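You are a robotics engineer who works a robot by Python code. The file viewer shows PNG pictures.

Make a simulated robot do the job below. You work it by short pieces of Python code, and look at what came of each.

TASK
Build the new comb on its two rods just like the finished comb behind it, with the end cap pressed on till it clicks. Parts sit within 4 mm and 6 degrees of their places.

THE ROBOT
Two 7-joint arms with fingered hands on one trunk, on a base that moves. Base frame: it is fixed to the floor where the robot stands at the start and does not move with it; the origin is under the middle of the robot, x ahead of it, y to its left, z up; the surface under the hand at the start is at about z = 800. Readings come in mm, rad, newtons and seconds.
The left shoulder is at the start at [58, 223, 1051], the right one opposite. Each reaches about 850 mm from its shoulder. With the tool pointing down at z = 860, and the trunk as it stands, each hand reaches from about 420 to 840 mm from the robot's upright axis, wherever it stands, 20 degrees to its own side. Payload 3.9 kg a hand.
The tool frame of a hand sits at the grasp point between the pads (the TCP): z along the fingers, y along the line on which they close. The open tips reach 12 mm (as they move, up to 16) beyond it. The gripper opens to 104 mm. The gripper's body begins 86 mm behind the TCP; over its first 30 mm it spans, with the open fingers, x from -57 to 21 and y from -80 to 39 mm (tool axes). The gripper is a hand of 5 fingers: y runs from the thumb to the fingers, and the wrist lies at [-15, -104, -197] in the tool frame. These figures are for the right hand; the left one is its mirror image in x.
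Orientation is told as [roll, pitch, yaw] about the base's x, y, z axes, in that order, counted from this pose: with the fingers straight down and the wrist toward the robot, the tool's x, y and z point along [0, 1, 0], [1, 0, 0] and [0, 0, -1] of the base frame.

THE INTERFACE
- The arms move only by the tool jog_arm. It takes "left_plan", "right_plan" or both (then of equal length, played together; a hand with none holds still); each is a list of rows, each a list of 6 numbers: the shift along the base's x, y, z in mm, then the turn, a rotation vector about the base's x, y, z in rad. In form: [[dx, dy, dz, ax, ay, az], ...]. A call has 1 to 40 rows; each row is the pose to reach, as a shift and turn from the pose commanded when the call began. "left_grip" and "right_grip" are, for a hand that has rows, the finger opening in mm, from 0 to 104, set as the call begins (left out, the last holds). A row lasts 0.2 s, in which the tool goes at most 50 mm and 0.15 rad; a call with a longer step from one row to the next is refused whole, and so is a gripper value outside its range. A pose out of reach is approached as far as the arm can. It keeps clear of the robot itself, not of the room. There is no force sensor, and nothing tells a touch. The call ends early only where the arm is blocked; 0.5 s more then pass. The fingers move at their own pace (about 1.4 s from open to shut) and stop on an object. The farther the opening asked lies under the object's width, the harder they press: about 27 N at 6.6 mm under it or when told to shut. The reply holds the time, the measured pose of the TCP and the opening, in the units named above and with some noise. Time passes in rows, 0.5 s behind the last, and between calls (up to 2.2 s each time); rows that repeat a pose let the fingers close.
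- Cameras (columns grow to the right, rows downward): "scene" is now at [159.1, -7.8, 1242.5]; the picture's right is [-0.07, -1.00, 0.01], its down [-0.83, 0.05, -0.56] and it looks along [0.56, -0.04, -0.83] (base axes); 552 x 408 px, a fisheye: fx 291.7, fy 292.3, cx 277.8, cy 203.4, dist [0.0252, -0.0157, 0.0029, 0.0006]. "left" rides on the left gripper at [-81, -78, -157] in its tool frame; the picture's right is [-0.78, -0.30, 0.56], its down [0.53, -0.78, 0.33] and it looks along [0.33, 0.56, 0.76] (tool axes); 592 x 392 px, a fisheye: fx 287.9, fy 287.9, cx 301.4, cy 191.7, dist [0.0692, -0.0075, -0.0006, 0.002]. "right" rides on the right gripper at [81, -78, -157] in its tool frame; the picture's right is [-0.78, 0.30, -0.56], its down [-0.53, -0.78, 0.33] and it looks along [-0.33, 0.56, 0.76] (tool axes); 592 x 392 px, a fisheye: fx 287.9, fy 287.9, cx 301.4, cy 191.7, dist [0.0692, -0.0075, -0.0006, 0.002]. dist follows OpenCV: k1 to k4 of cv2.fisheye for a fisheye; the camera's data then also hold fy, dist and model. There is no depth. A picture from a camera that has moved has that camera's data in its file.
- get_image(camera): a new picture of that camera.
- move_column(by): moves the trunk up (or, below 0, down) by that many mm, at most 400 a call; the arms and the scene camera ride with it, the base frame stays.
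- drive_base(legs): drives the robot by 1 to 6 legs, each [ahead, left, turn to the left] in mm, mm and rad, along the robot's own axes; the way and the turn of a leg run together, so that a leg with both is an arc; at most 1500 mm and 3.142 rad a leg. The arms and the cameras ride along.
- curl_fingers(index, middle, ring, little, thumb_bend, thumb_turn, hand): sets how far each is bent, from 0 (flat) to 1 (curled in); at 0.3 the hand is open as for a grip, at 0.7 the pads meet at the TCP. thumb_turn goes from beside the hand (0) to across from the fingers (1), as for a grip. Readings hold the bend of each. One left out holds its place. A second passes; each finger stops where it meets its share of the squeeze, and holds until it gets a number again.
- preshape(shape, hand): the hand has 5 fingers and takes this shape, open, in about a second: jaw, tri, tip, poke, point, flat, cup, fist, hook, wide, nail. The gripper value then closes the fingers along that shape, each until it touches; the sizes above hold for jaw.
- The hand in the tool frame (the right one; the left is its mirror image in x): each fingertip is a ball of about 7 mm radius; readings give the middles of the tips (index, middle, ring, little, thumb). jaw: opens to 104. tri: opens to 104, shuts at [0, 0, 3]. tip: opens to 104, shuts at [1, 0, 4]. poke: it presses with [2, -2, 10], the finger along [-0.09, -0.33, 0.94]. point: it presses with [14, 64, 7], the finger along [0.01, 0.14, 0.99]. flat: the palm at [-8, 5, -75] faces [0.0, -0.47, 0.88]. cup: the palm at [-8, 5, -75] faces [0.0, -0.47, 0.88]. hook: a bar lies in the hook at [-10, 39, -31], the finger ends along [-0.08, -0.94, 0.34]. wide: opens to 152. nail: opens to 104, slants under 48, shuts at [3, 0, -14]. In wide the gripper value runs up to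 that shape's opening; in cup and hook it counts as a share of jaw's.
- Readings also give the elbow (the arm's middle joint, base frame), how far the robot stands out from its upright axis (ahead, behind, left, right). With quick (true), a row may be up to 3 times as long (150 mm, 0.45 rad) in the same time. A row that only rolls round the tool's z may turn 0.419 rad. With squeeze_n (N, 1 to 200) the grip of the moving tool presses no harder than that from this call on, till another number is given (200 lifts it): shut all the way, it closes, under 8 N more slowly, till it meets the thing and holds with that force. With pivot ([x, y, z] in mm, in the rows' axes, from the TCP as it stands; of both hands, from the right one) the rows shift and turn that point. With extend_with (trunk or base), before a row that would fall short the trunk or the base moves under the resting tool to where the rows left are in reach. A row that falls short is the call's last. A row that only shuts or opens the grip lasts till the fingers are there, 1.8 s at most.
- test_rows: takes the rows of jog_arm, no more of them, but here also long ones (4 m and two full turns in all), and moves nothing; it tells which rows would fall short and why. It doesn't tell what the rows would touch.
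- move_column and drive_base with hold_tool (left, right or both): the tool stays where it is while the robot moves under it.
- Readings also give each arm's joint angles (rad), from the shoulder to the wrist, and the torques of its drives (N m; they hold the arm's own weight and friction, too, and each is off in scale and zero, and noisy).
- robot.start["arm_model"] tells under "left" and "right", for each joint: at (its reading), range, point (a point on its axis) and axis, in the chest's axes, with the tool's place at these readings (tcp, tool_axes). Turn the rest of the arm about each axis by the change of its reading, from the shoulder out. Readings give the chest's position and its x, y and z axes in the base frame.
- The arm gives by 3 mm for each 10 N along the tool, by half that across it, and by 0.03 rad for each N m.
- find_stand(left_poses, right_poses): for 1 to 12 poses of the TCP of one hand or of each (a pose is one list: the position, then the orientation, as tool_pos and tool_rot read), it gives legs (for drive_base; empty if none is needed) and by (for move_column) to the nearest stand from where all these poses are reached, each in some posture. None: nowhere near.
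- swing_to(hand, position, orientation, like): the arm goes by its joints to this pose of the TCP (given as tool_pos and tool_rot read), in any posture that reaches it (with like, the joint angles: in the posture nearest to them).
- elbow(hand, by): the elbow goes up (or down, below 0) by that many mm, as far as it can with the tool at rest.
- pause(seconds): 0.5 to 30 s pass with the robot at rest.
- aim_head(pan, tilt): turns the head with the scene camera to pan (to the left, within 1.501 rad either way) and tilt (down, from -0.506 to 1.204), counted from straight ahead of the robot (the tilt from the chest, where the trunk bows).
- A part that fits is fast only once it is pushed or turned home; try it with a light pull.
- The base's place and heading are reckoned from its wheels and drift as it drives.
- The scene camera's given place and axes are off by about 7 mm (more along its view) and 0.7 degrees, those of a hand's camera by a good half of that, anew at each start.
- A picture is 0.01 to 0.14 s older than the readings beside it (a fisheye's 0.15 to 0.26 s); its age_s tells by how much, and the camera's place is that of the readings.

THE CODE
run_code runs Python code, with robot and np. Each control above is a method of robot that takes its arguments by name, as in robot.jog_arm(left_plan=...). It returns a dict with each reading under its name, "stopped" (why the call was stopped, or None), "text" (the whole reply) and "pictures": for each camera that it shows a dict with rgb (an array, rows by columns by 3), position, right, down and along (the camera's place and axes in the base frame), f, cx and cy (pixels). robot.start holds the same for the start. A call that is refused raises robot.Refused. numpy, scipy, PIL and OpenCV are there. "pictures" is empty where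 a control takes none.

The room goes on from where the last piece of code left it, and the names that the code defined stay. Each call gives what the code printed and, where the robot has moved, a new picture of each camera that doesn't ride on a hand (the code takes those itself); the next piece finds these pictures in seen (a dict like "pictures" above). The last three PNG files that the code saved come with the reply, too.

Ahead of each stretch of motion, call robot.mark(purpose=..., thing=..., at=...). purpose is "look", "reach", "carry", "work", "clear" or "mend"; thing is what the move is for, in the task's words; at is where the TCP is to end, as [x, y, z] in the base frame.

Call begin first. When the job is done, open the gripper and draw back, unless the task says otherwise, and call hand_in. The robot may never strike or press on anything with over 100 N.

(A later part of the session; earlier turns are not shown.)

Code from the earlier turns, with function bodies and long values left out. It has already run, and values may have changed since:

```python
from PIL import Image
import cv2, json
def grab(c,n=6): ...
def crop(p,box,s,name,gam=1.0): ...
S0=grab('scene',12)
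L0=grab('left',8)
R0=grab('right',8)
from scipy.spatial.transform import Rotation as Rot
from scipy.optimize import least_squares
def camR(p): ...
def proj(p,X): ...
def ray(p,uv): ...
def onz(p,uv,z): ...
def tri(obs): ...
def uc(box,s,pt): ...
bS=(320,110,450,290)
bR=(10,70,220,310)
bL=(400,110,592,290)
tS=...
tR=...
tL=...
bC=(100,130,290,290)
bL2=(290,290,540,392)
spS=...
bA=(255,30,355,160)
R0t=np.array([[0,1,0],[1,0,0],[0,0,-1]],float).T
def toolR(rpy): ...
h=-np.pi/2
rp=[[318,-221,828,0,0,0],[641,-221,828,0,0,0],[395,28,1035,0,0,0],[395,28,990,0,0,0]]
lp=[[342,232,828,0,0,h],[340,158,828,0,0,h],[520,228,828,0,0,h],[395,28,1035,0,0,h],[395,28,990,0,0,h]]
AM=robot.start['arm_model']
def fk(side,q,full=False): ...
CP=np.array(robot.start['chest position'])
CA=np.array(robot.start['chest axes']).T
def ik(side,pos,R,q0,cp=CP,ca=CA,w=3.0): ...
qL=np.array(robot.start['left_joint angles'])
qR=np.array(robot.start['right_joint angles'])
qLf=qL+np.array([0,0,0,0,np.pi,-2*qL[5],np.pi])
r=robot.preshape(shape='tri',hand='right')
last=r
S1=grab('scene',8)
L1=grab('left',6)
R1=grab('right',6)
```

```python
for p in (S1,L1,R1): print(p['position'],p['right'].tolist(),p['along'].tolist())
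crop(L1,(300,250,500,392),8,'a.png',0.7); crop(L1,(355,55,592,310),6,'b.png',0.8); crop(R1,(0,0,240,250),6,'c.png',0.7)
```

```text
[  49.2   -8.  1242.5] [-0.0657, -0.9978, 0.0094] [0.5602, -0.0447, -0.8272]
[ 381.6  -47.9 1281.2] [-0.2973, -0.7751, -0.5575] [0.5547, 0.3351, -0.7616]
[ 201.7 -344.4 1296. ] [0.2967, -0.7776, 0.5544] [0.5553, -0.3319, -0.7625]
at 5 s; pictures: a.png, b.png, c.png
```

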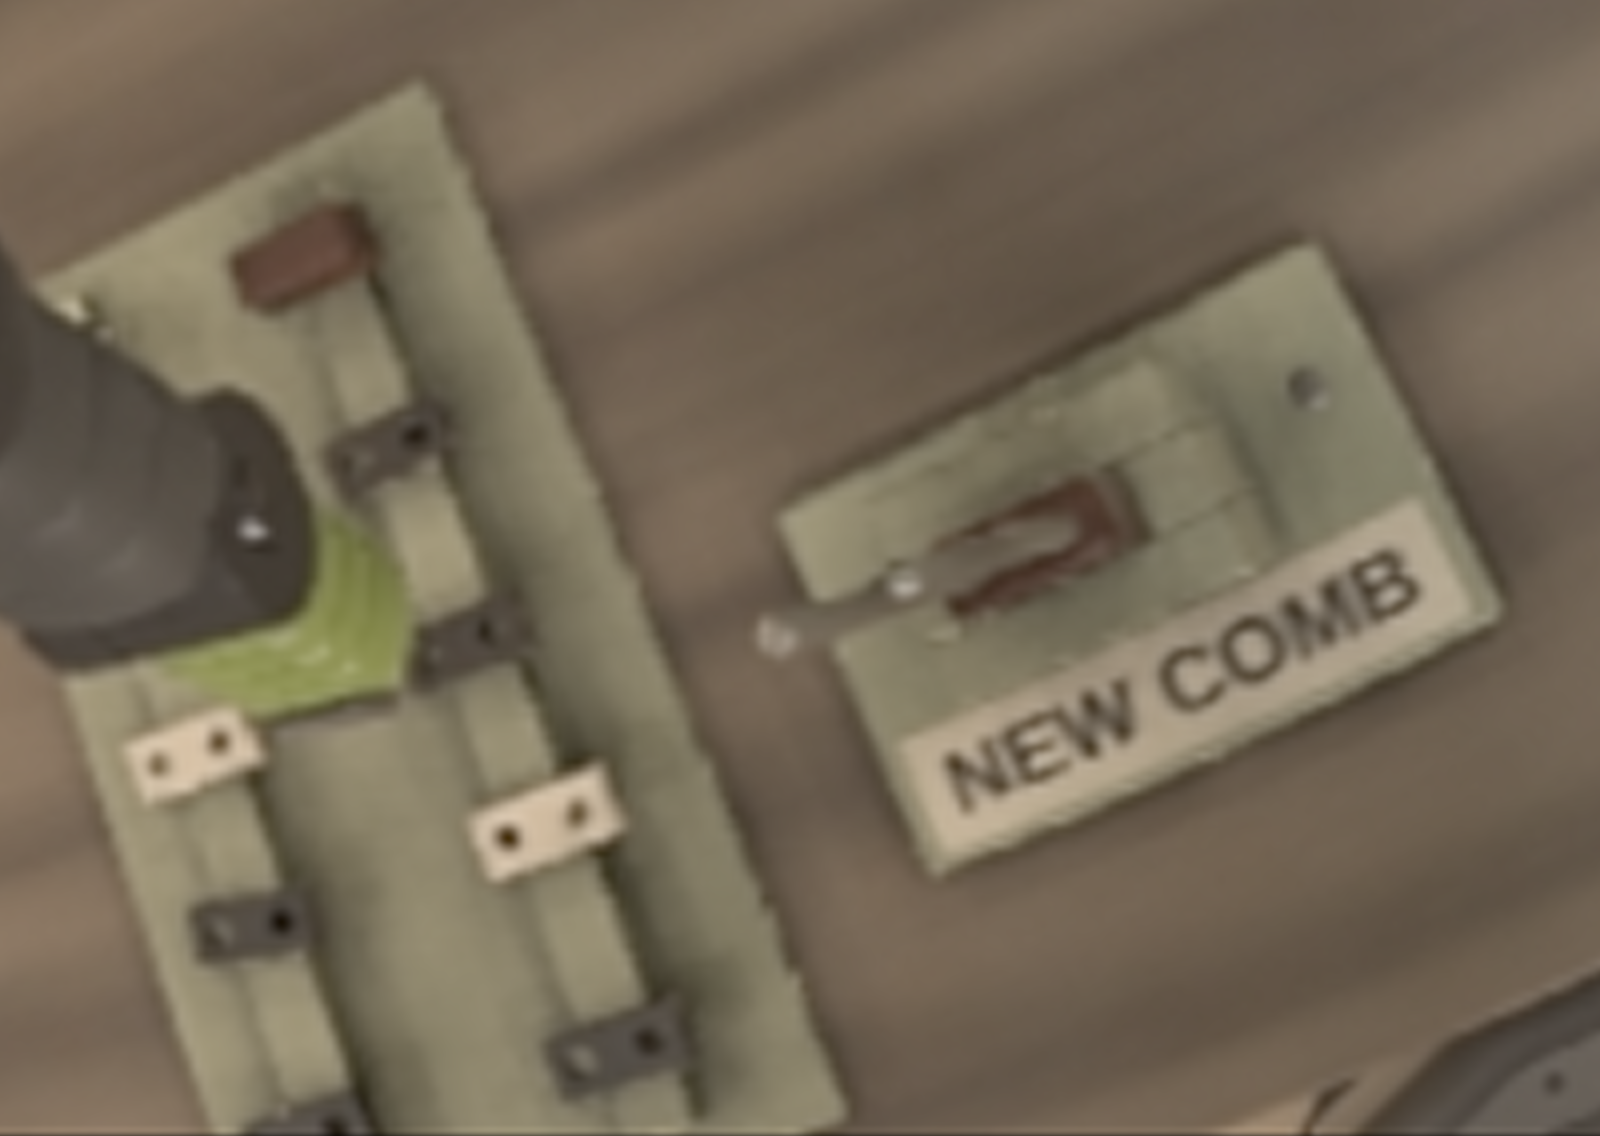

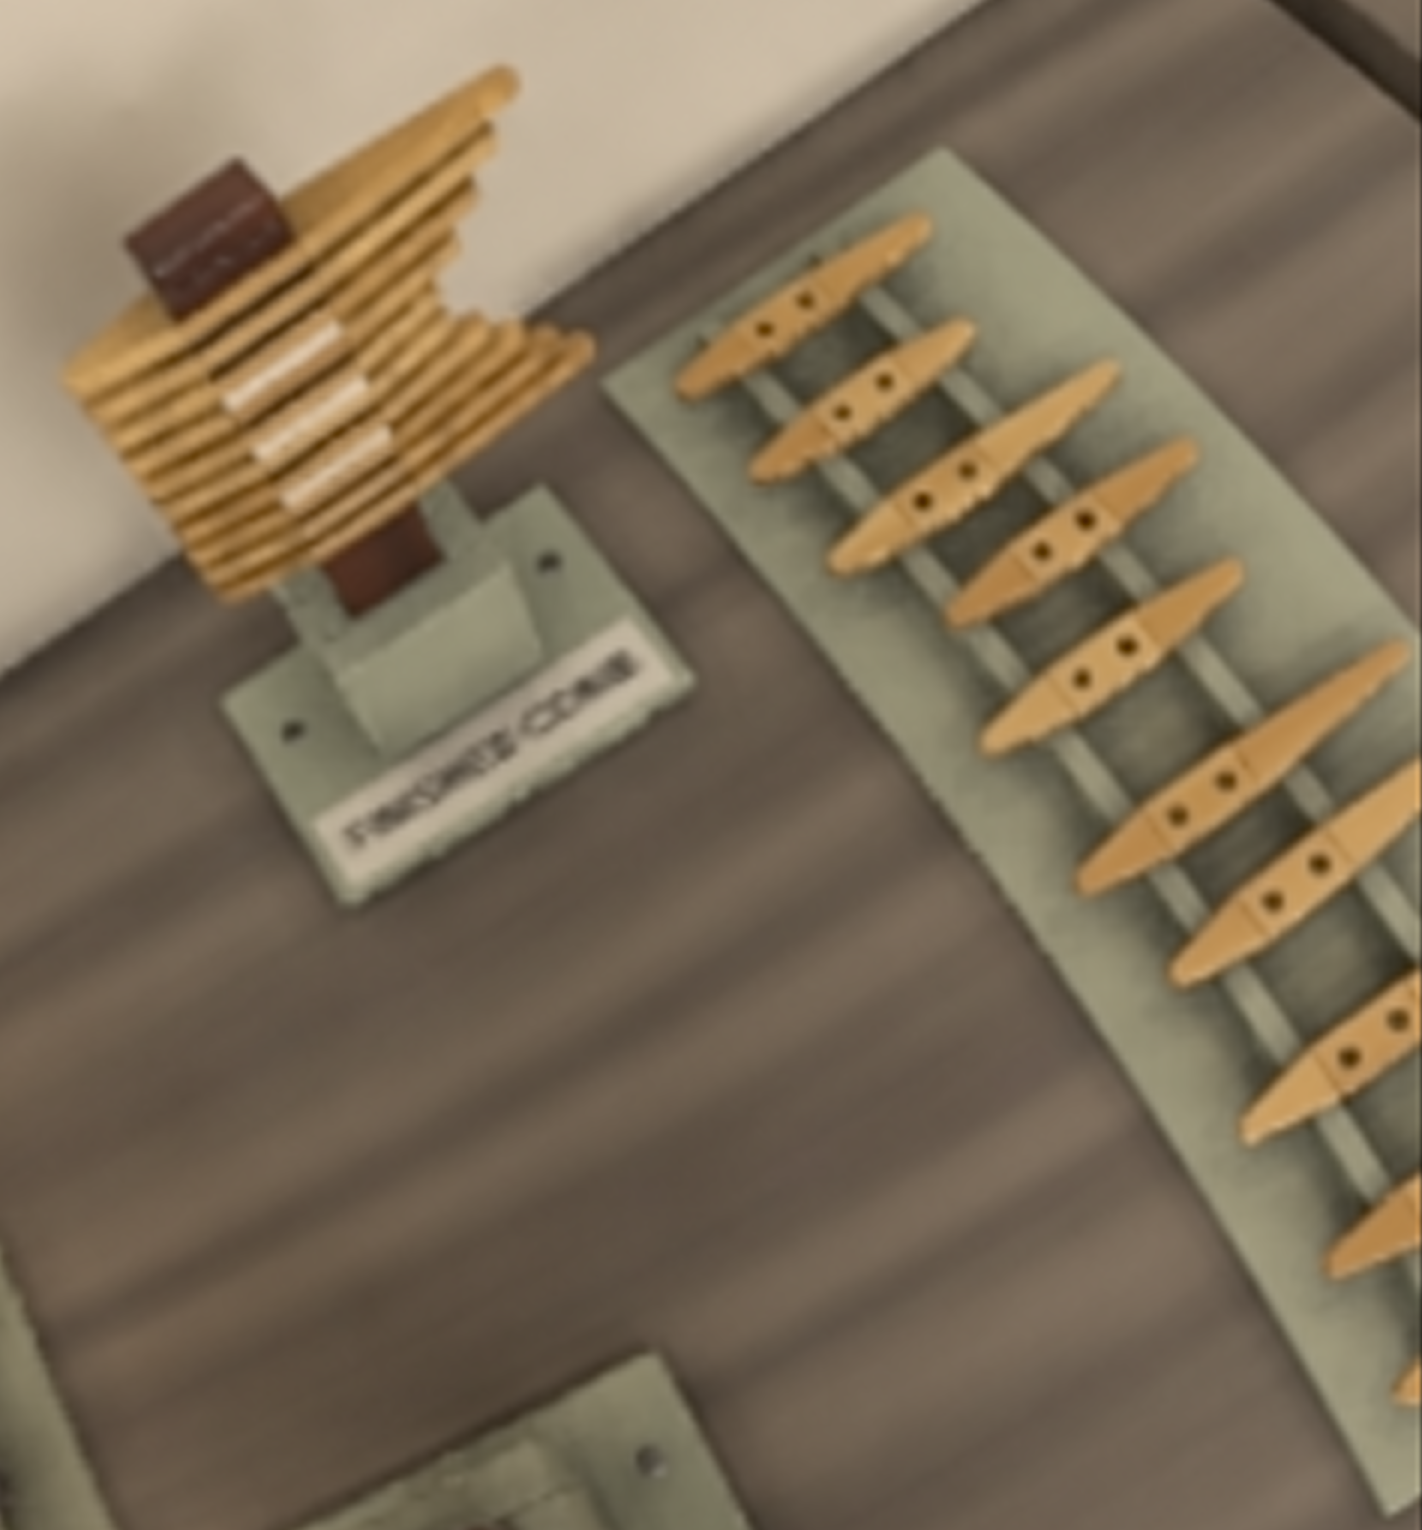

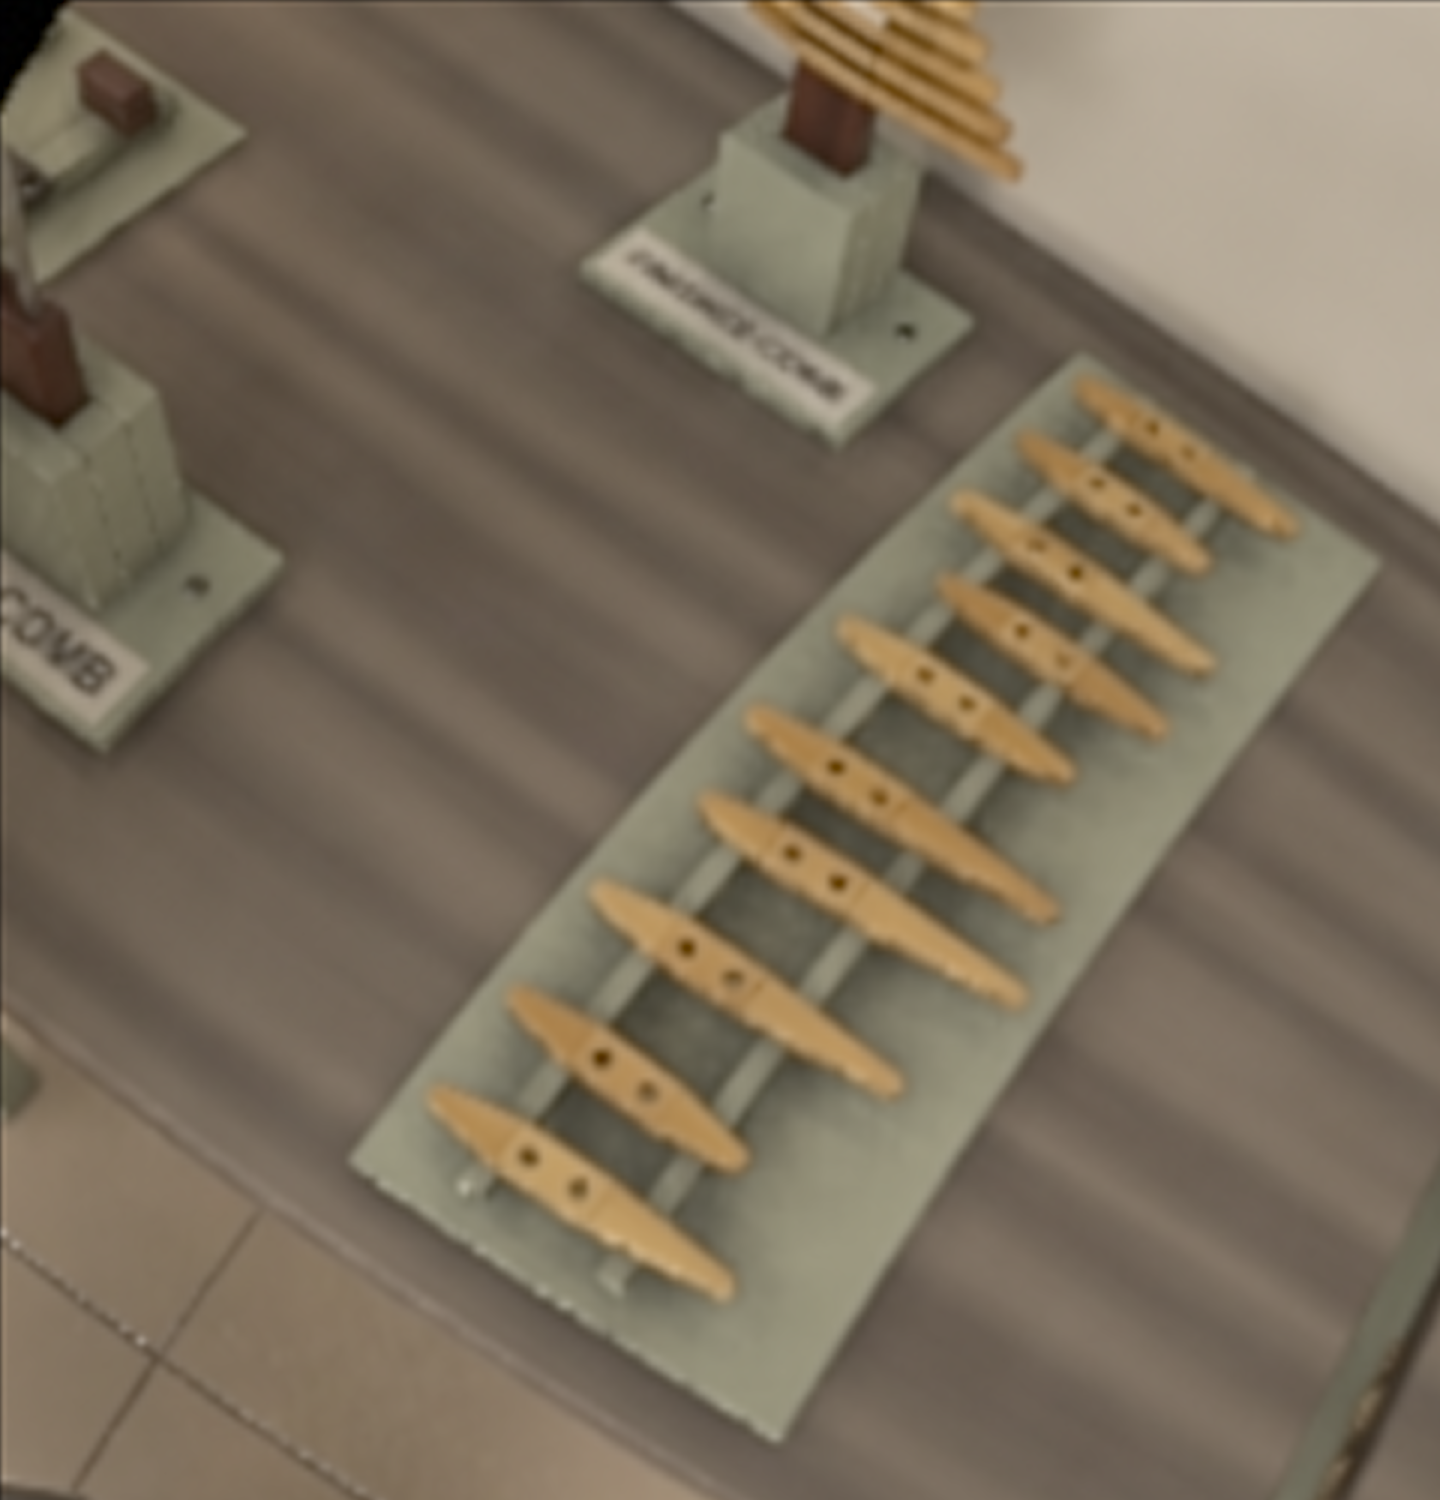

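```python
IM={'S0':(S0,'scene',0),'L0':(L0,'left',0),'R0':(R0,'right',0),'S1':(S1,'scene',1),'L1':(L1,'left',1),'R1':(R1,'right',1)}
OBS=[]
def add(im,box,s,d,sig=0.4):
    for k,v in d.items(): OBS.append((im,k,uc(box,s,v),sig))
for i in range(10):
    add('S0',bS,7,{f't{i}a':tS[i][0],f't{i}b':tS[i][1]},0.5); add('R0',bR,6,{f't{i}a':tR[i][0],f't{i}b':tR[i][1]})
    if i in tL: add('L0',bL,7,{f't{i}a':tL[i][0],f't{i}b':tL[i][1]})
for k,v in spS.items(): add('S0',bC,7,{k+'a':v[0],k+'b':v[1]},0.6)
add('L0',bL2,6,{'A4a':(199,393),'A4b':(244,379),'A3a':(233,511),'A3b':(275,498),'B3a':(463,466),'B3b':(512,453),'kFL':(123,325),'kFR':(517,160),'nFL':(803,520),'nFR':(1240,330),'nSL':(885,591),'nSR':(1228,443)},0.5)
add('S0',bC,7,{'kFL':(250,287),'kFR':(687,260),'nFL':(770,603),'nFR':(1250,593),'nSL':(818,685),'nSR':(1192,678),'rodA':(853,78),'rodB':(957,72),'rbA':(926,478),'rbB':(1007,474),'kNL':(70,1048),'kNR':(598,1063),'nNL':(752,890),'nNR':(1264,882)},0.6)
add('S0',bS,7,{'kTNL':(340,1190),'kTNR':(842,1128),'kTFL':(82,80),'kTFR':(467,92)},0.6)
add('R0',bR,6,{'kTNL':(48,1095),'kTNR':(513,1388),'kTFL':(842,98),'kTFR':(1178,327),'nfSR':(642,89),'nfFR':(722,72),'nfNL':(286,33)},0.6)
add('L0',bL,7,{'kTFL':(640,362),'kTFR':(1071,58),'nfSL':(238,823),'nfSR':(573,615),'nfFL':(143,770),'capFL':(174,352),'capFR':(338,243)},0.6)
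add('S0',bA,9,{'nfSL':(155,930),'nfSR':(531,921),'nfFL':(97,870),'nfFR':(580,863),'capFL':(333,100),'capFR':(485,102)},0.6)
b1=(300,250,500,392)
add('L1',b1,8,{'rodA':(776,635),'rodB':(903,583),'A2a':(158,766),'A2b':(219,743),'B1a':(507,836),'B1b':(576,814),'A1a':(222,932),'A1b':(281,920),'B0a':(578,1060),'B0b':(649,1041),'B3a':(358,464),'B3b':(415,435),'B2b':(487,631),'kFR':(420,80),'nFL':(778,515),'nFR':(1315,240),'nSR':(1308,387),'nNL':(935,878)},0.5)
b2=(355,55,592,310)
add('L1',b2,6,{'t9a':(764,329),'t9b':(806,300),'t8a':(842,412),'t8b':(884,382),'t7a':(922,501),'t7b':(967,470),'t6a':(1041,551),'t6b':(1085,520),'t5a':(1082,679),'t5b':(1127,645),'t4a':(1177,816),'t4b':(1226,780),'t3a':(1273,901),'t3b':(1319,863),'t2a':(1349,1057),'t2b':(1397,1019),'kTFL':(599,382),'kTFR':(943,146),'nfSL':(292,730),'nfSR':(548,561),'nfFL':(220,698),'nfFR':(543,483),'capFL':(124,240),'capFR':(240,157)})
b3=(0,0,240,250)
add('R1',b3,6,{'t0a':(528,1157),'t0b':(579,1188),'t1a':(601,1058),'t1b':(647,1091),'t2a':(686,947),'t2b':(733,979),'t3a':(792,853),'t3b':(838,882),'t4a':(836,767),'t4b':(879,796),'t5a':(925,675),'t5b':(966,703),'t6a':(1022,632),'t6b':(1063,660),'t7a':(1037,545),'t7b':(1075,572),'t8a':(1098,484),'t8b':(1134,510),'t9a':(1152,428),'t9b':(1188,453),'kTNL':(348,1160),'kTNR':(780,1442),'kTFL':(1082,350),'kTFR':(1385,562),'nfSR':(905,330),'nfFR':(975,320),'nfNL':(580,265),'nSR':(197,585),'nFR':(285,557),'kFR':(247,131)},0.5)
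b4=(100,0,450,230)
add('S1',b4,4,{'rodA':(516,351),'rodB':(561,348),'rbA':(541,577),'rbB':(578,574),'nSL':(482,712),'nSR':(674,708),'nfSL':(682,413),'nfSR':(830,413),'t0a':(1118,818),'t0b':(1151,817),'t1a':(1101,759),'t1b':(1133,759),'t2a':(1081,692),'t2b':(1111,692),'t4a':(1047,586),'t4b':(1077,587),'A2a':(174,677),'A2b':(203,675),'B1a':(295,735),'B1b':(325,734),'kFL':(190,540),'kFR':(416,523),'kTFL':(897,378),'kTFR':(1101,388),'kTNL':(1027,888),'kTNR':(1295,873),'capFL':(748,79),'capFR':(806,80)},0.7)
CAL={'scene':np.zeros(7),'left':np.zeros(7),'right':np.zeros(7)}; ST0=np.zeros(3); PT={}
def corr(p,cam,cal=None,st=None,jit=None):
    c=CAL[cam] if cal is None else cal
    R=camR(p); q=dict(p); pos=p['position']+R@c[:3]; R=R@Rot.from_rotvec(c[3:6]*1e-3).as_matrix()
    if st is not None:
        Z=Rot.from_rotvec([0,0,st[2]*1e-3]).as_matrix(); pos=Z@pos+[st[0],st[1],0]; R=Z@R
    if jit is not None:
        pos=pos+jit[:3]; R=Rot.from_rotvec(jit[3:]*1e-3).as_matrix()@R
    q['position']=pos;q['R']=R;q['f']=p['f']*(1+c[6]*1e-3);q['fy']=p['fy']*(1+c[6]*1e-3); return q
def grp(k):
    if k[0]=='t': return 'tooth'
    if k[0] in 'AB': return 'spacer'
    if k[0]=='k': return 'tray'
    if k[0]=='n' and 'S' in k: return 'screw'
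    if k[0]=='n': return 'plate'
    return k[:-1] if k[:2] in('ro','rb') else 'cap'
EXTRA=[]
def BA(verbose=True):
    global ST0,Z,JIT
    names=sorted({o[1] for o in OBS}); groups=sorted({grp(k) for k in names}); imn=list(IM)
    for k in names:
        if k not in PT:
            ob=[(corr(IM[o[0]][0],IM[o[0]][1]),o[2]) for o in OBS if o[1]==k]
            PT[k]=tri(ob)[0] if len(ob)>1 else onz(ob[0][0],ob[0][1],825)[0]
    x0=np.r_[CAL['scene'],CAL['left'],CAL['right'],ST0,[np.median([PT[k][2] for k in names if grp(k)==g]) for g in groups],np.concatenate([PT[k][:2] for k in names]),np.zeros(6*len(imn))]
    ng=len(groups); gi=np.array([groups.index(grp(k)) for k in names]); ix={k:i for i,k in enumerate(names)}
    per={n:([ix[o[1]] for o in OBS if o[0]==n],np.array([o[2] for o in OBS if o[0]==n]),np.array([o[3] for o in OBS if o[0]==n])) for n in imn}
    pairs=[(ix[k],ix[k[:-1]+'b']) for k in names if k[-1]=='a' and k[:-1]+'b' in ix]+[(ix['rodA'],ix['rodB'])]; pairs=np.array(pairs)
    def un(x):
        cal={'scene':x[:7],'left':x[7:14],'right':x[14:21]}; z=x[24:24+ng]
        P=np.c_[x[24+ng:24+ng+2*len(names)].reshape(-1,2),z[gi]]
        return cal,x[21:24],z,P,x[24+ng+2*len(names):].reshape(-1,6)
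    def f(x,det=False):
        cal,st,z,P,J=un(x); res=[];D={}
        for i,n in enumerate(imn):
            p,cam,s=IM[n]; ii,uv,sg=per[n]
            if not len(ii): continue
            e=proj(corr(p,cam,cal[cam],st if s==0 else None,J[i]),P[ii])-uv; D[n]=e
            res.append((e/sg[:,None]).ravel())
        if det: return D
        res+= [cal['scene']/[4,4,6,7,7,7,3],cal['left']/[2.5,2.5,3.5,4,4,4,3],cal['right']/[2.5,2.5,3.5,4,4,4,3],st/[3,3,4],(J/[.15,.15,.15,.4,.4,.4]).ravel()]
        res.append((np.linalg.norm(P[pairs[:,0]]-P[pairs[:,1]],axis=1)-16)/0.25)
        res.append((P[ix['rodA'],:2]-P[ix['rbA'],:2])/0.4); res.append((P[ix['rodB'],:2]-P[ix['rbB'],:2])/0.4)
        for fn in EXTRA: res.append(fn(cal,P,ix))
        return np.concatenate(res)
    s=least_squares(f,x0,loss='soft_l1',f_scale=1.5,max_nfev=25)
    cal,st,z,P,J=un(s.x)
    for k in cal: CAL[k]=cal[k].copy()
    ST0=st.copy(); Z=dict(zip(groups,z)); JIT=dict(zip(imn,J))
    for k in names: PT[k]=P[ix[k]].copy()
    if verbose:
        sd=np.sqrt(np.diag(np.linalg.pinv(s.jac.T@s.jac)))
        for i,k in enumerate(['scene','left','right']): print(k,CAL[k],'sd',sd[7*i:7*i+7])
        print('st',ST0,{g:(round(v,1),round(sd[24+i],1)) for i,(g,v) in enumerate(Z.items())})
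        for n,e in f(s.x,True).items():
            m=np.linalg.norm(e,axis=1); print(n,'rms',np.sqrt((m**2).mean()).round(2),'worst',names[per[n][0][m.argmax()]],m.max().round(2),'jit',JIT[n])
BA()
for k in sorted(PT): print(k,PT[k],end='; ')
```

```text
scene [  3.15   4.46  -1.72  -6.52   2.64 -13.31  -0.86] sd [2.57 2.65 3.19 2.42 3.03 2.88 2.81]
left [-3.01  0.18 -1.94 -2.17 -1.13 -0.39  0.4 ] sd [2.58 1.94 2.89 2.79 2.72 2.87 2.72]
right [ 0.18 -0.31  5.6  -9.45  2.86  3.06  2.02] sd [2.03 2.12 3.26 3.29 3.19 2.94 3.06]
st [-2.28 -0.67 -0.7 ] {'cap': (np.float64(1024.8), np.float64(3.5)), 'plate': (np.float64(808.3), np.float64(4.6)), 'rb': (np.float64(903.7), np.float64(4.1)), 'rod': (np.float64(1015.0), np.float64(3.5)), 'screw': (np.float64(808.8), np.float64(4.6)), 'spacer': (np.float64(818.2), np.float64(4.6)), 'tooth': (np.float64(820.5), np.float64(4.5)), 'tray': (np.float64(804.0), np.float64(4.6))}
S0 rms 0.37 worst nNL 0.85 jit [ 0.08  0.03  0.04  0.08 -0.42  0.12]
L0 rms 0.29 worst B3a 0.69 jit [-0.16 -0.11  0.03 -0.38  0.54 -0.03]
R0 rms 0.17 worst kTNL 0.45 jit [ 0.05  0.07  0.03  0.3  -0.18 -0.01]
S1 rms 0.39 worst kTFR 0.62 jit [-0.09 -0.03 -0.04 -0.1   0.45 -0.1 ]
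L1 rms 0.26 worst B2b 0.61 jit [ 0.16  0.12 -0.02  0.4  -0.52  0.04]
R1 rms 0.2 worst nfSR 0.37 jit [-0.04 -0.08 -0.03 -0.33  0.2  -0.05]
A0a [334.16 237.23 818.17]; A0b [334.88 221.26 818.17]; A1a [380.83 232.69 818.17]; A1b [379.73 216.74 818.17]; A2a [421.41 233.43 818.17]; A2b [421.28 217.41 818.17]; A3a [475.63 236.41 818.17]; A3b [475.43 220.45 818.17]; A4a [511.93 233.56 818.17]; A4b [511.78 217.53 818.17]; B0a [331.41 163.66 818.17]; B0b [331.24 147.68 818.17]; B1a [380.15 160.97 818.17]; B1b [379.68 144.98 818.17]; B2a [420.52 163.57 818.17]; B2b [421.14 147.63 818.17]; B3a [466.25 163.31 818.17]; B3b [466.15 147.41 818.17]; capFL [ 626.41  -65.78 1024.84]; capFR [ 626.39  -94.14 1024.84]; kFL [540.93 259.84 804.  ]; kFR [540.91 120.6  804.  ]; kNL [301.53 259.55 804.  ]; kNR [301.41 120.29 804.  ]; kTFL [ 670.47 -174.87  804.  ]; kTFR [ 669.73 -314.74  804.  ]; kTNL [ 290.21 -174.16  804.  ]; kTNR [ 290.16 -313.83  804.  ]; nFL [420.37  84.6  808.27]; nFR [419.84 -34.76 808.27]; nNL [340.99  84.53 808.27]; nNR [340.4  -34.01 808.27]; nSL [396.24  71.62 808.79]; nSR [395.84 -20.5  808.79]; nfFL [649.96 -20.23 808.27]; nfFR [ 649.36 -139.74  808.27]; nfNL [569.93 -21.58 808.27]; nfSL [626.59 -33.62 808.79]; nfSR [ 626.25 -125.24  808.79]; rbA [390.3   33.8  903.72]; rbB [390.16  17.74 903.72]; rodA [ 390.37   33.71 1015.  ]; rodB [ 390.12   17.69 1015.  ]; t0a [ 315.   -219.17  820.46]; t0b [ 315.04 -235.17  820.46]; t1a [ 348.2  -219.22  820.46]; t1b [ 347.4  -235.17  820.46]; t2a [ 388.05 -219.17  820.46]; t2b [ 388.12 -235.17  820.46]; t3a [ 429.64 -226.09  820.46]; t3b [ 430.11 -242.11  820.46]; t4a [ 460.88 -219.24  820.46]; t4b [ 460.96 -235.29  820.46]; t5a [ 504.44 -221.29  820.46]; t5b [ 504.51 -237.24  820.46]; t6a [ 538.98 -235.82  820.46]; t6b [ 538.94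 -251.83  820.46]; t7a [ 570.49 -219.41  820.46]; t7b [ 570.4  -235.43  820.46]; t8a [ 606.94 -219.61  820.46]; t8b [ 606.99 -235.61  820.46]; t9a [ 643.48 -219.57  820.46]; t9b [ 643.39 -235.57  820.46];
at 5 s; pictures: none, as the robot has not moved
```

```python
CP=np.array(last['chest position']); CA=np.array(last['chest axes']).T
qL=np.array(last['left_joint angles'])
tgt=[380,170,1060]
q1,e,m,j=ik('left',tgt,toolR([0,0,h]),qLf,CP,CA); print(q1,e,m)
for s in np.linspace(0,1,11):
    P,O,pts=fk('left',qL+(q1-qL)*s,True); P=CP+CA@P; O=CA@O
    print(round(s,1),P,'cam',P+O@[-81,-78,-157],'wrist',CP+CA@pts[6],'elbow',CP+CA@pts[3])
# finished comb arms
Sc=corr(S0,'scene',st=ST0)
def onx(p,uv,x):
    d=ray(p,uv); t=(x-p['position'][0])/d[:,0]; return p['position']+d*t[:,None]
tips=[(775,217),(727,264),(680,311),(635,356),(586,401),(584,447),(612,492),(646,535),(676,577),(705,618)]
Q=onx(Sc,[uc(bA,9,q) for q in tips],619); print(np.c_[-80-Q[:,1],Q[:,2]])
print(onx(Sc,[uc(bA,9,q) for q in [(400,343),(390,437),(385,525),(370,648),(410,205),(410,128)]],612))
print(onz(Sc,[(300,113),(380,116),(200,117)],800))
```

```text
[ 2.    0.79 -1.31  1.46  2.19 -1.56 -0.72] 0.021263773794372574 0.4445857976098355
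0.0 [ 459.3    35.5  1124.69] cam [ 381.52  -45.62 1281.73] wrist [ 388.1    50.37 1278.15] elbow [ 238.94  293.95 1184.24]
0.1 [ 418.76  -46.86 1136.94] cam [ 372.66  -34.02 1324.02] wrist [ 385.89   47.39 1274.34] elbow [ 237.12  310.2  1178.39]
0.2 [ 377.84 -100.43 1204.98] cam [ 386.06    3.95 1367.24] wrist [ 381.45   50.37 1283.01] elbow [ 234.44  326.22 1172.3 ]
0.3 [ 370.98 -105.47 1305.23] cam [ 421.73   61.58 1387.76] wrist [ 382.73   63.86 1299.75] elbow [ 230.88  341.97 1166.03]
0.4 [ 413.41  -61.24 1392.88] cam [ 464.83  123.47 1369.96] wrist [ 393.8    88.49 1315.18] elbow [ 226.45  357.41 1159.62]
0.5 [ 491.62   13.43 1425.05] cam [ 493.34  173.07 1316.42] wrist [ 412.65  120.64 1319.64] elbow [ 221.17  372.49 1153.1 ]
0.6 [ 569.72   89.32 1383.62] cam [ 490.36  201.08 1247.61] wrist [ 432.07  154.15 1308.19] elbow [ 215.03  387.19 1146.51]
0.7 [ 607.87  141.54 1284.86] cam [ 453.52  210.   1191.15] wrist [ 443.26  183.31 1283.1 ] elbow [ 208.06  401.46 1139.9 ]
0.8 [ 582.35  162.02 1170.75] cam [ 395.83  211.94 1167.47] wrist [ 440.16  205.67 1252.72] elbow [ 200.27  415.27 1133.3 ]
0.9 [ 496.93  163.1  1086.99] cam [ 338.26  221.51 1180.27] wrist [ 422.31  223.24 1227.2 ] elbow [ 191.68  428.57 1126.76]
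1.0 [ 380.03  170.   1060.  ] cam [ 299.01  247.99 1216.99] wrist [ 395.    241.34 1213.39] elbow [ 182.31  441.34 1120.31]
[[  72.79 1006.35]
 [  64.66  995.06]
 [  56.59  983.68]
 [  48.72  972.67]
 [  39.87  961.51]
 [  40.72  950.22]
 [  47.96  939.09]
 [  56.68  928.25]
 [  64.76  917.39]
 [  72.83  906.53]]
[[ 612.    -79.79  978.54]
 [ 612.    -79.21  956.35]
 [ 612.    -79.57  934.65]
 [ 612.    -78.39  902.61]
 [ 612.    -79.72 1009.52]
 [ 612.    -78.66 1026.05]]
[[ 704.53 -104.47  800.  ]
 [ 699.   -308.31  800.  ]
 [ 703.88  136.34  800.  ]]
at 5 s; pictures: none, as the robot has not moved
```

```python
LOG=[]
CMD={'right':[np.array([280.0,-425.5,1139.0]),toolR([0,0.002,0])]}
def show(r,sides=('left','right')):
    print('t',r['time_s'],'stopped',r['stopped'])
    for s in sides: print(s,r[s+'_tool_pos'],r[s+'_tool_rot'],'gap',r[s+'_finger_gap'],'tips',r[s+'_fingertips'][:2],r[s+'_fingertips'][4],'q',r[s+'_joint angles'])
robot.mark(purpose='reach',thing='first dark spacer',at=[380,170,1060])
r=robot.swing_to(hand='left',position=[380,170,1060],orientation=[0,0,h],like=list(q1)); show(r); last=r
CMD['left']=[np.array([380.,170,1060]),toolR([0,0,h])]
L2=grab('left',4)
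def path(side,wps,R1=None,n=None,v=38,blend=25):
    # smooth path through waypoints, eased; returns absolute poses
    p0,Ra=CMD[side]; pts=[p0]+[np.array(w,float) for w in wps]
    dense=[pts[0]]
    for i in range(1,len(pts)-1):
        a,b,c=pts[i-1:i+2]; d1=min(blend,np.linalg.norm(b-a)*0.48); d2=min(blend,np.linalg.norm(c-b)*0.48)
        s=b+(a-b)/max(np.linalg.norm(a-b),1e-6)*d1; e=b+(c-b)/max(np.linalg.norm(c-b),1e-6)*d2
        for t in np.linspace(0,1,12): dense.append((1-t)**2*s+2*t*(1-t)*b+t*t*e)
    dense.append(pts[-1]); dense=np.array(dense)
    L=np.r_[0,np.cumsum(np.linalg.norm(np.diff(dense,axis=0),axis=1))]
    R1=Ra if R1 is None else R1; rv=Rot.from_matrix(R1@Ra.T).as_rotvec()
    if n is None: n=int(max(np.ceil(L[-1]/v*1.3),np.ceil(np.linalg.norm(rv)/0.1),2))
    t=np.arange(1,n+1)/n; u=t-0.6*np.sin(2*np.pi*t)/(2*np.pi)*0.5
    u=0.5*t+0.5*(1-np.cos(np.pi*t))/2
    return [(np.array([np.interp(x*L[-1],L,dense[:,k]) for k in range(3)]),Rot.from_rotvec(rv*x).as_matrix()@Ra) for x in u]
def run(plans,grips={},test=False,**kw):
    global last
    n=max(len(v) for v in plans.values()); a={}
    for s,v in plans.items():
        v=v+[v[-1]]*(n-len(v)); p0,Ra=CMD[s]
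        a[s+'_plan']=[[float(x) for x in np.r_[p-p0,Rot.from_matrix(R@Ra.T).as_rotvec()]] for p,R in v]
    if test: print(robot.test_rows(**a)['text']); return
    for s,g in grips.items(): a[s+'_grip']=float(g)
    r=robot.jog_arm(**a,**kw); last=r
    for s,v in plans.items(): CMD[s]=[v[-1][0].copy(),v[-1][1].copy()]
    if r['stopped'] or 'short' in r['text']: print('!!!',r['text'])
    return r
pl={'right':path('right',[[400,-260,1000],[430,-234,900]],toolR([0,0,0]),blend=80),'left':path('left',[[335,157,900]])}
run(pl,test=True)
```

```text
t 12.4 stopped None
left [380.5, 170.2, 1060.8] [0.0, 0.003, -1.571] gap 97.8 tips [[0.3, 58.1, 2.5], [8.7, -4.5, -47.5]] [-0.4, -60.0, 1.9] q [1.95, 0.778, -1.225, 1.471, 2.142, -1.599, -0.695]
right [279.7, -424.7, 1139.3] [0.002, 0.002, 0.0] gap 102.2 tips [[8.1, 57.9, 3.0], [-8.8, 58.3, 3.5]] [0.6, -59.7, 1.7] q [1.876, 1.297, -0.661, 1.796, -1.611, 2.007, -2.712]
every row is in reach
left fingertips at the last pose, as now bent (base frame): [[335.0, 99.0, 898.0], [344.0, 161.0, 947.0], [360.0, 164.0, 955.0], [371.0, 166.0, 962.0], [335.0, 217.0, 898.0]]
right fingertips at the last pose, as now bent (base frame): [[487.0, -225.0, 899.0], [488.0, -242.0, 898.0], [422.0, -258.0, 957.0], [421.0, -269.0, 964.0], [369.0, -233.0, 900.0]]
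at 13 s; pictures: scene
```

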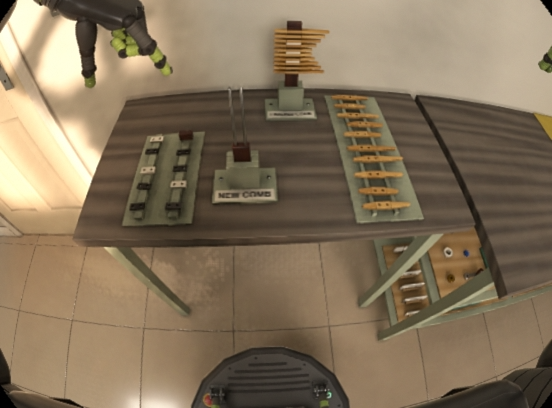

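```python
print(last['robot x, y, heading'],last['chest position'],last['chest axes'],seen['scene']['position'],seen['scene']['right'].tolist(),seen['scene']['along'].tolist())
S2=grab('scene',4)
robot.mark(purpose='reach',thing='first tooth (longest) and first dark spacer',at=[430,-234,890])
pl={'right':path('right',[[400,-260,1000],[430,-234,890]],toolR([0,0,0]),blend=80,n=12),'left':path('left',[[331,156,890]],n=12)}
r=run(pl,{'right':24,'left':42}); show(r)
print(last['robot x, y, heading'],last['chest position'],last['chest axes'])
L3=grab('left',4); R3=grab('right',4); S3=grab('scene',4)
crop(L2,(0,0,592,392),2,'a.png',0.8); crop(L3,(0,0,592,392),2.5,'b.png',0.8); crop(R3,(0,0,592,392),2.5,'c.png',0.8)
```

```text
[-110.6, -0.2, 0.002] [-90.6, -0.3, 1057.4] [[0.9861, -0.0003, -0.1663], [0.0004, 1.0, 0.0008], [0.1663, -0.0009, 0.9861]] [  48.2   -6.8 1244. ] [-0.0657, -0.9978, 0.0102] [0.5617, -0.0454, -0.8261]
t 18.6 stopped None
left [332.3, 156.0, 890.3] [0.0, 0.002, -1.569] gap 41.8 tips [[0.5, 27.7, 4.5], [8.7, -4.5, -47.5]] [-0.3, -29.2, 4.2] q [1.653, 0.976, -1.332, 1.897, 1.974, -1.232, -0.689]
right [428.7, -233.0, 891.7] [0.002, 0.002, 0.0] gap 23.8 tips [[8.8, 19.1, 4.0], [-8.2, 19.1, 4.7]] [-0.5, -19.4, 2.5] q [1.461, 0.948, -1.086, 1.986, -2.149, 1.491, -2.21]
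[-110.6, -0.2, 0.002] [-90.4, 0.2, 1056.7] [[0.9855, -0.0004, -0.1697], [0.0004, 1.0, 0.0001], [0.1697, -0.0001, 0.9855]]
at 19 s; pictures: scene, a.png, b.png, c.png
```

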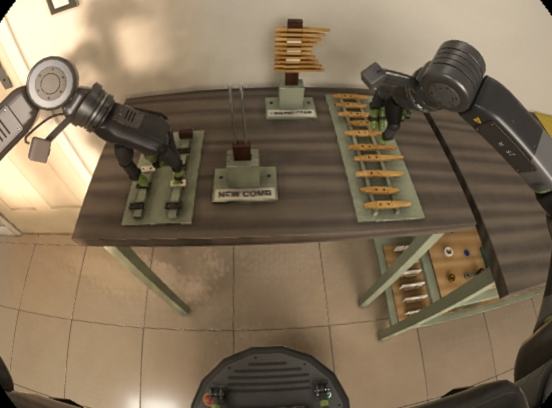

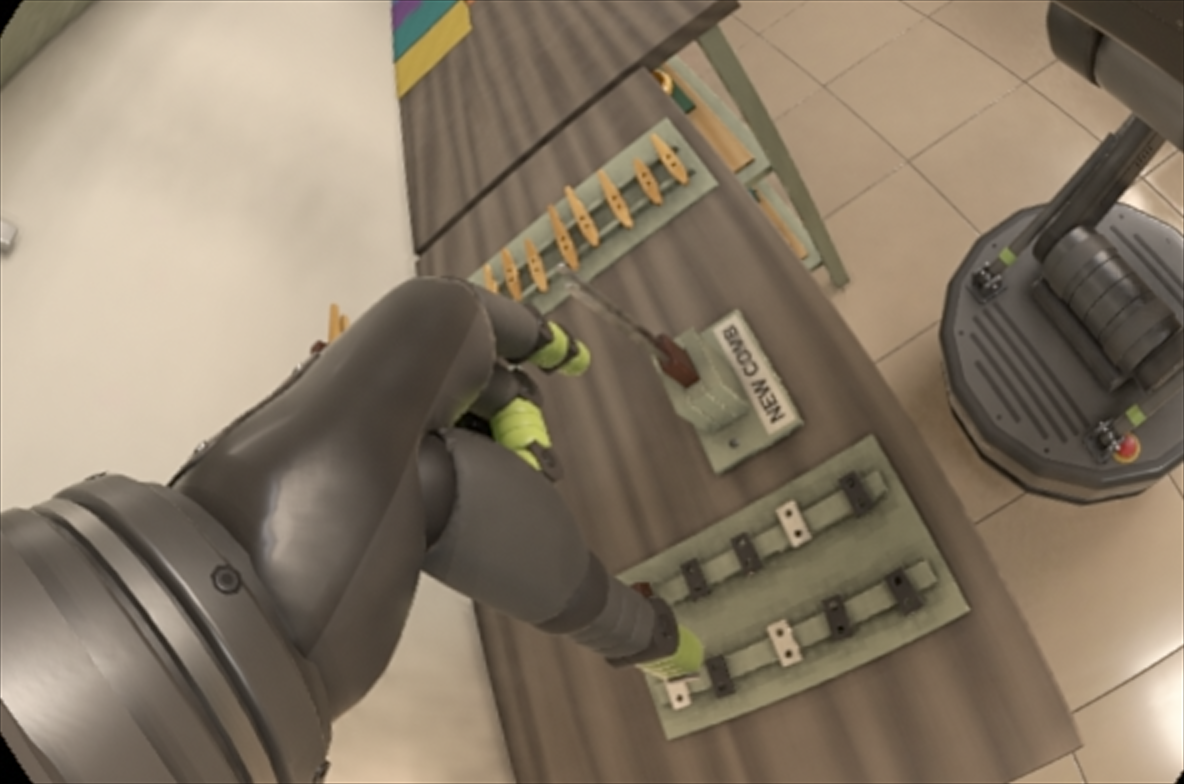

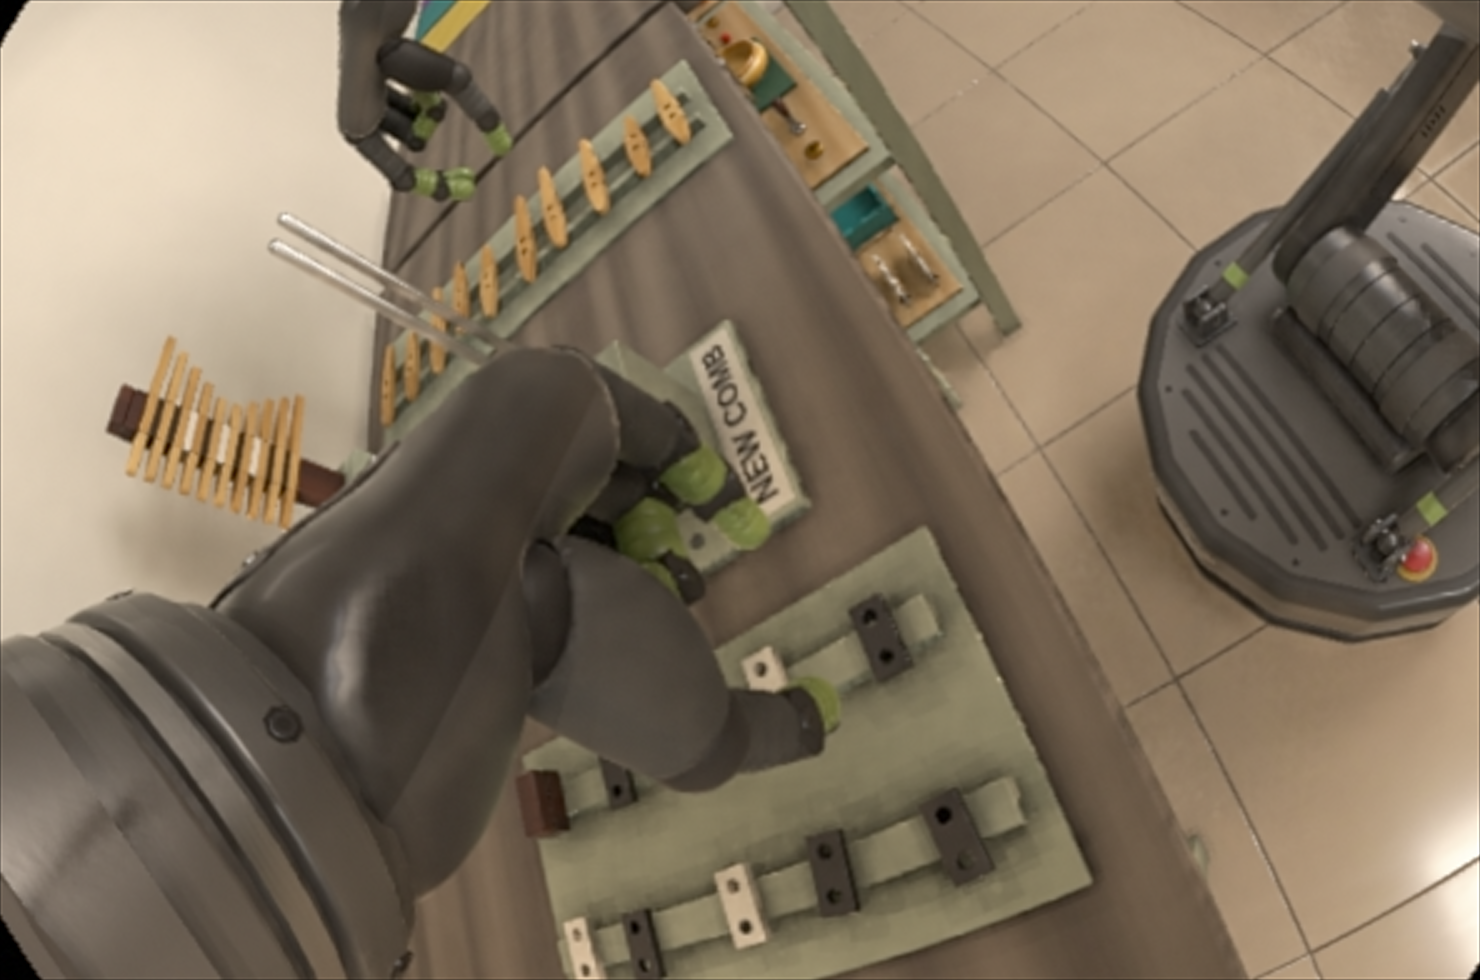

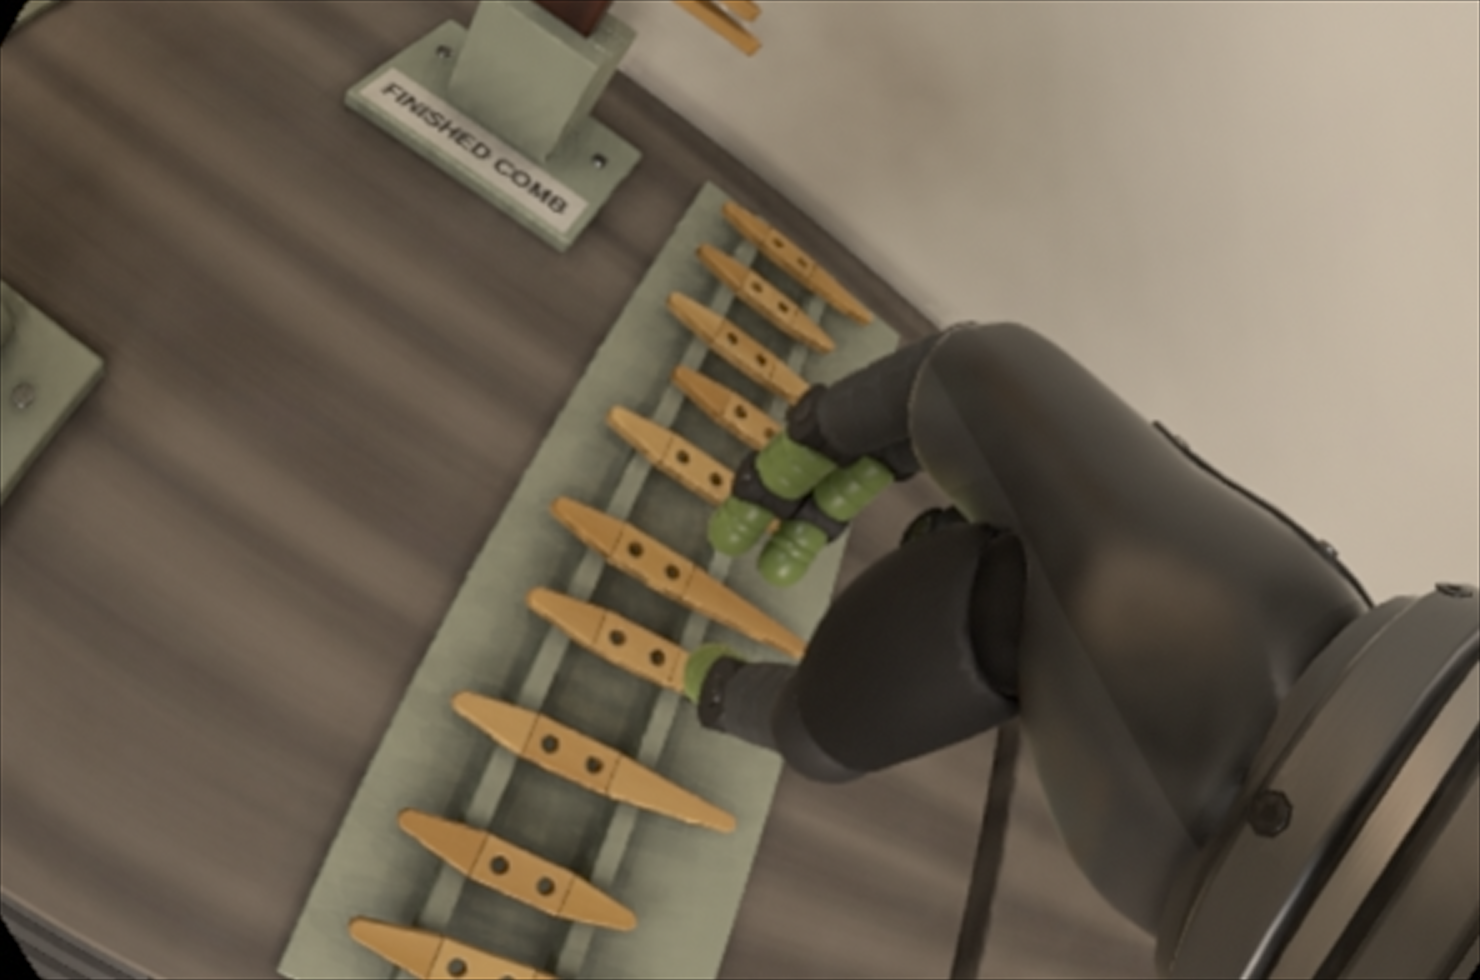

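```python
def samp(p,X,sh,img=None):
    uv=proj(p,X).astype(np.float32)
    return cv2.remap(np.asarray(p['rgb'] if img is None else img,np.float32),uv[:,0].reshape(sh),uv[:,1].reshape(sh),cv2.INTER_CUBIC)
def ortho(p,c,hx,hy,s=8,Rp=np.eye(3)):
    # picture up = +x, left = +y
    xs=hx-(np.arange(int(2*hx*s))+.5)/s; ys=hy-(np.arange(int(2*hy*s))+.5)/s
    Xg,Yg=np.meshgrid(xs,ys,indexing='ij')
    X=np.array(c,float)+np.c_[Xg.ravel(),Yg.ravel(),np.zeros(Xg.size)]@Rp.T
    return samp(p,X,Xg.shape)
def u8(o,g=0.7): return (np.clip(o/255,0,1)**g*255).astype(np.uint8)
def ticks(o,hx,hy,s,step=10):
    o=o.copy()
    for v in np.arange(-(hx//step)*step,hx,step): 
        for w in np.arange(-(hy//step)*step,hy,step): cv2.drawMarker(o,(int((hy-w)*s),int((hx-v)*s)),(0,255,255),cv2.MARKER_CROSS,5,1)
    return o
o=ortho(corr(R3,'right'),[430,-235,820.5],60,80,10); Image.fromarray(ticks(u8(o),60,80,10)).save('a.png')
o=ortho(corr(L3,'left'),[360,195,818.2],75,65,10); Image.fromarray(ticks(u8(o,0.6),75,65,10)).save('b.png')
crop(R3,(220,150,380,310),9,'c.png',0.7)
```

```text
at 19 s; pictures: a.png, b.png, c.png
```

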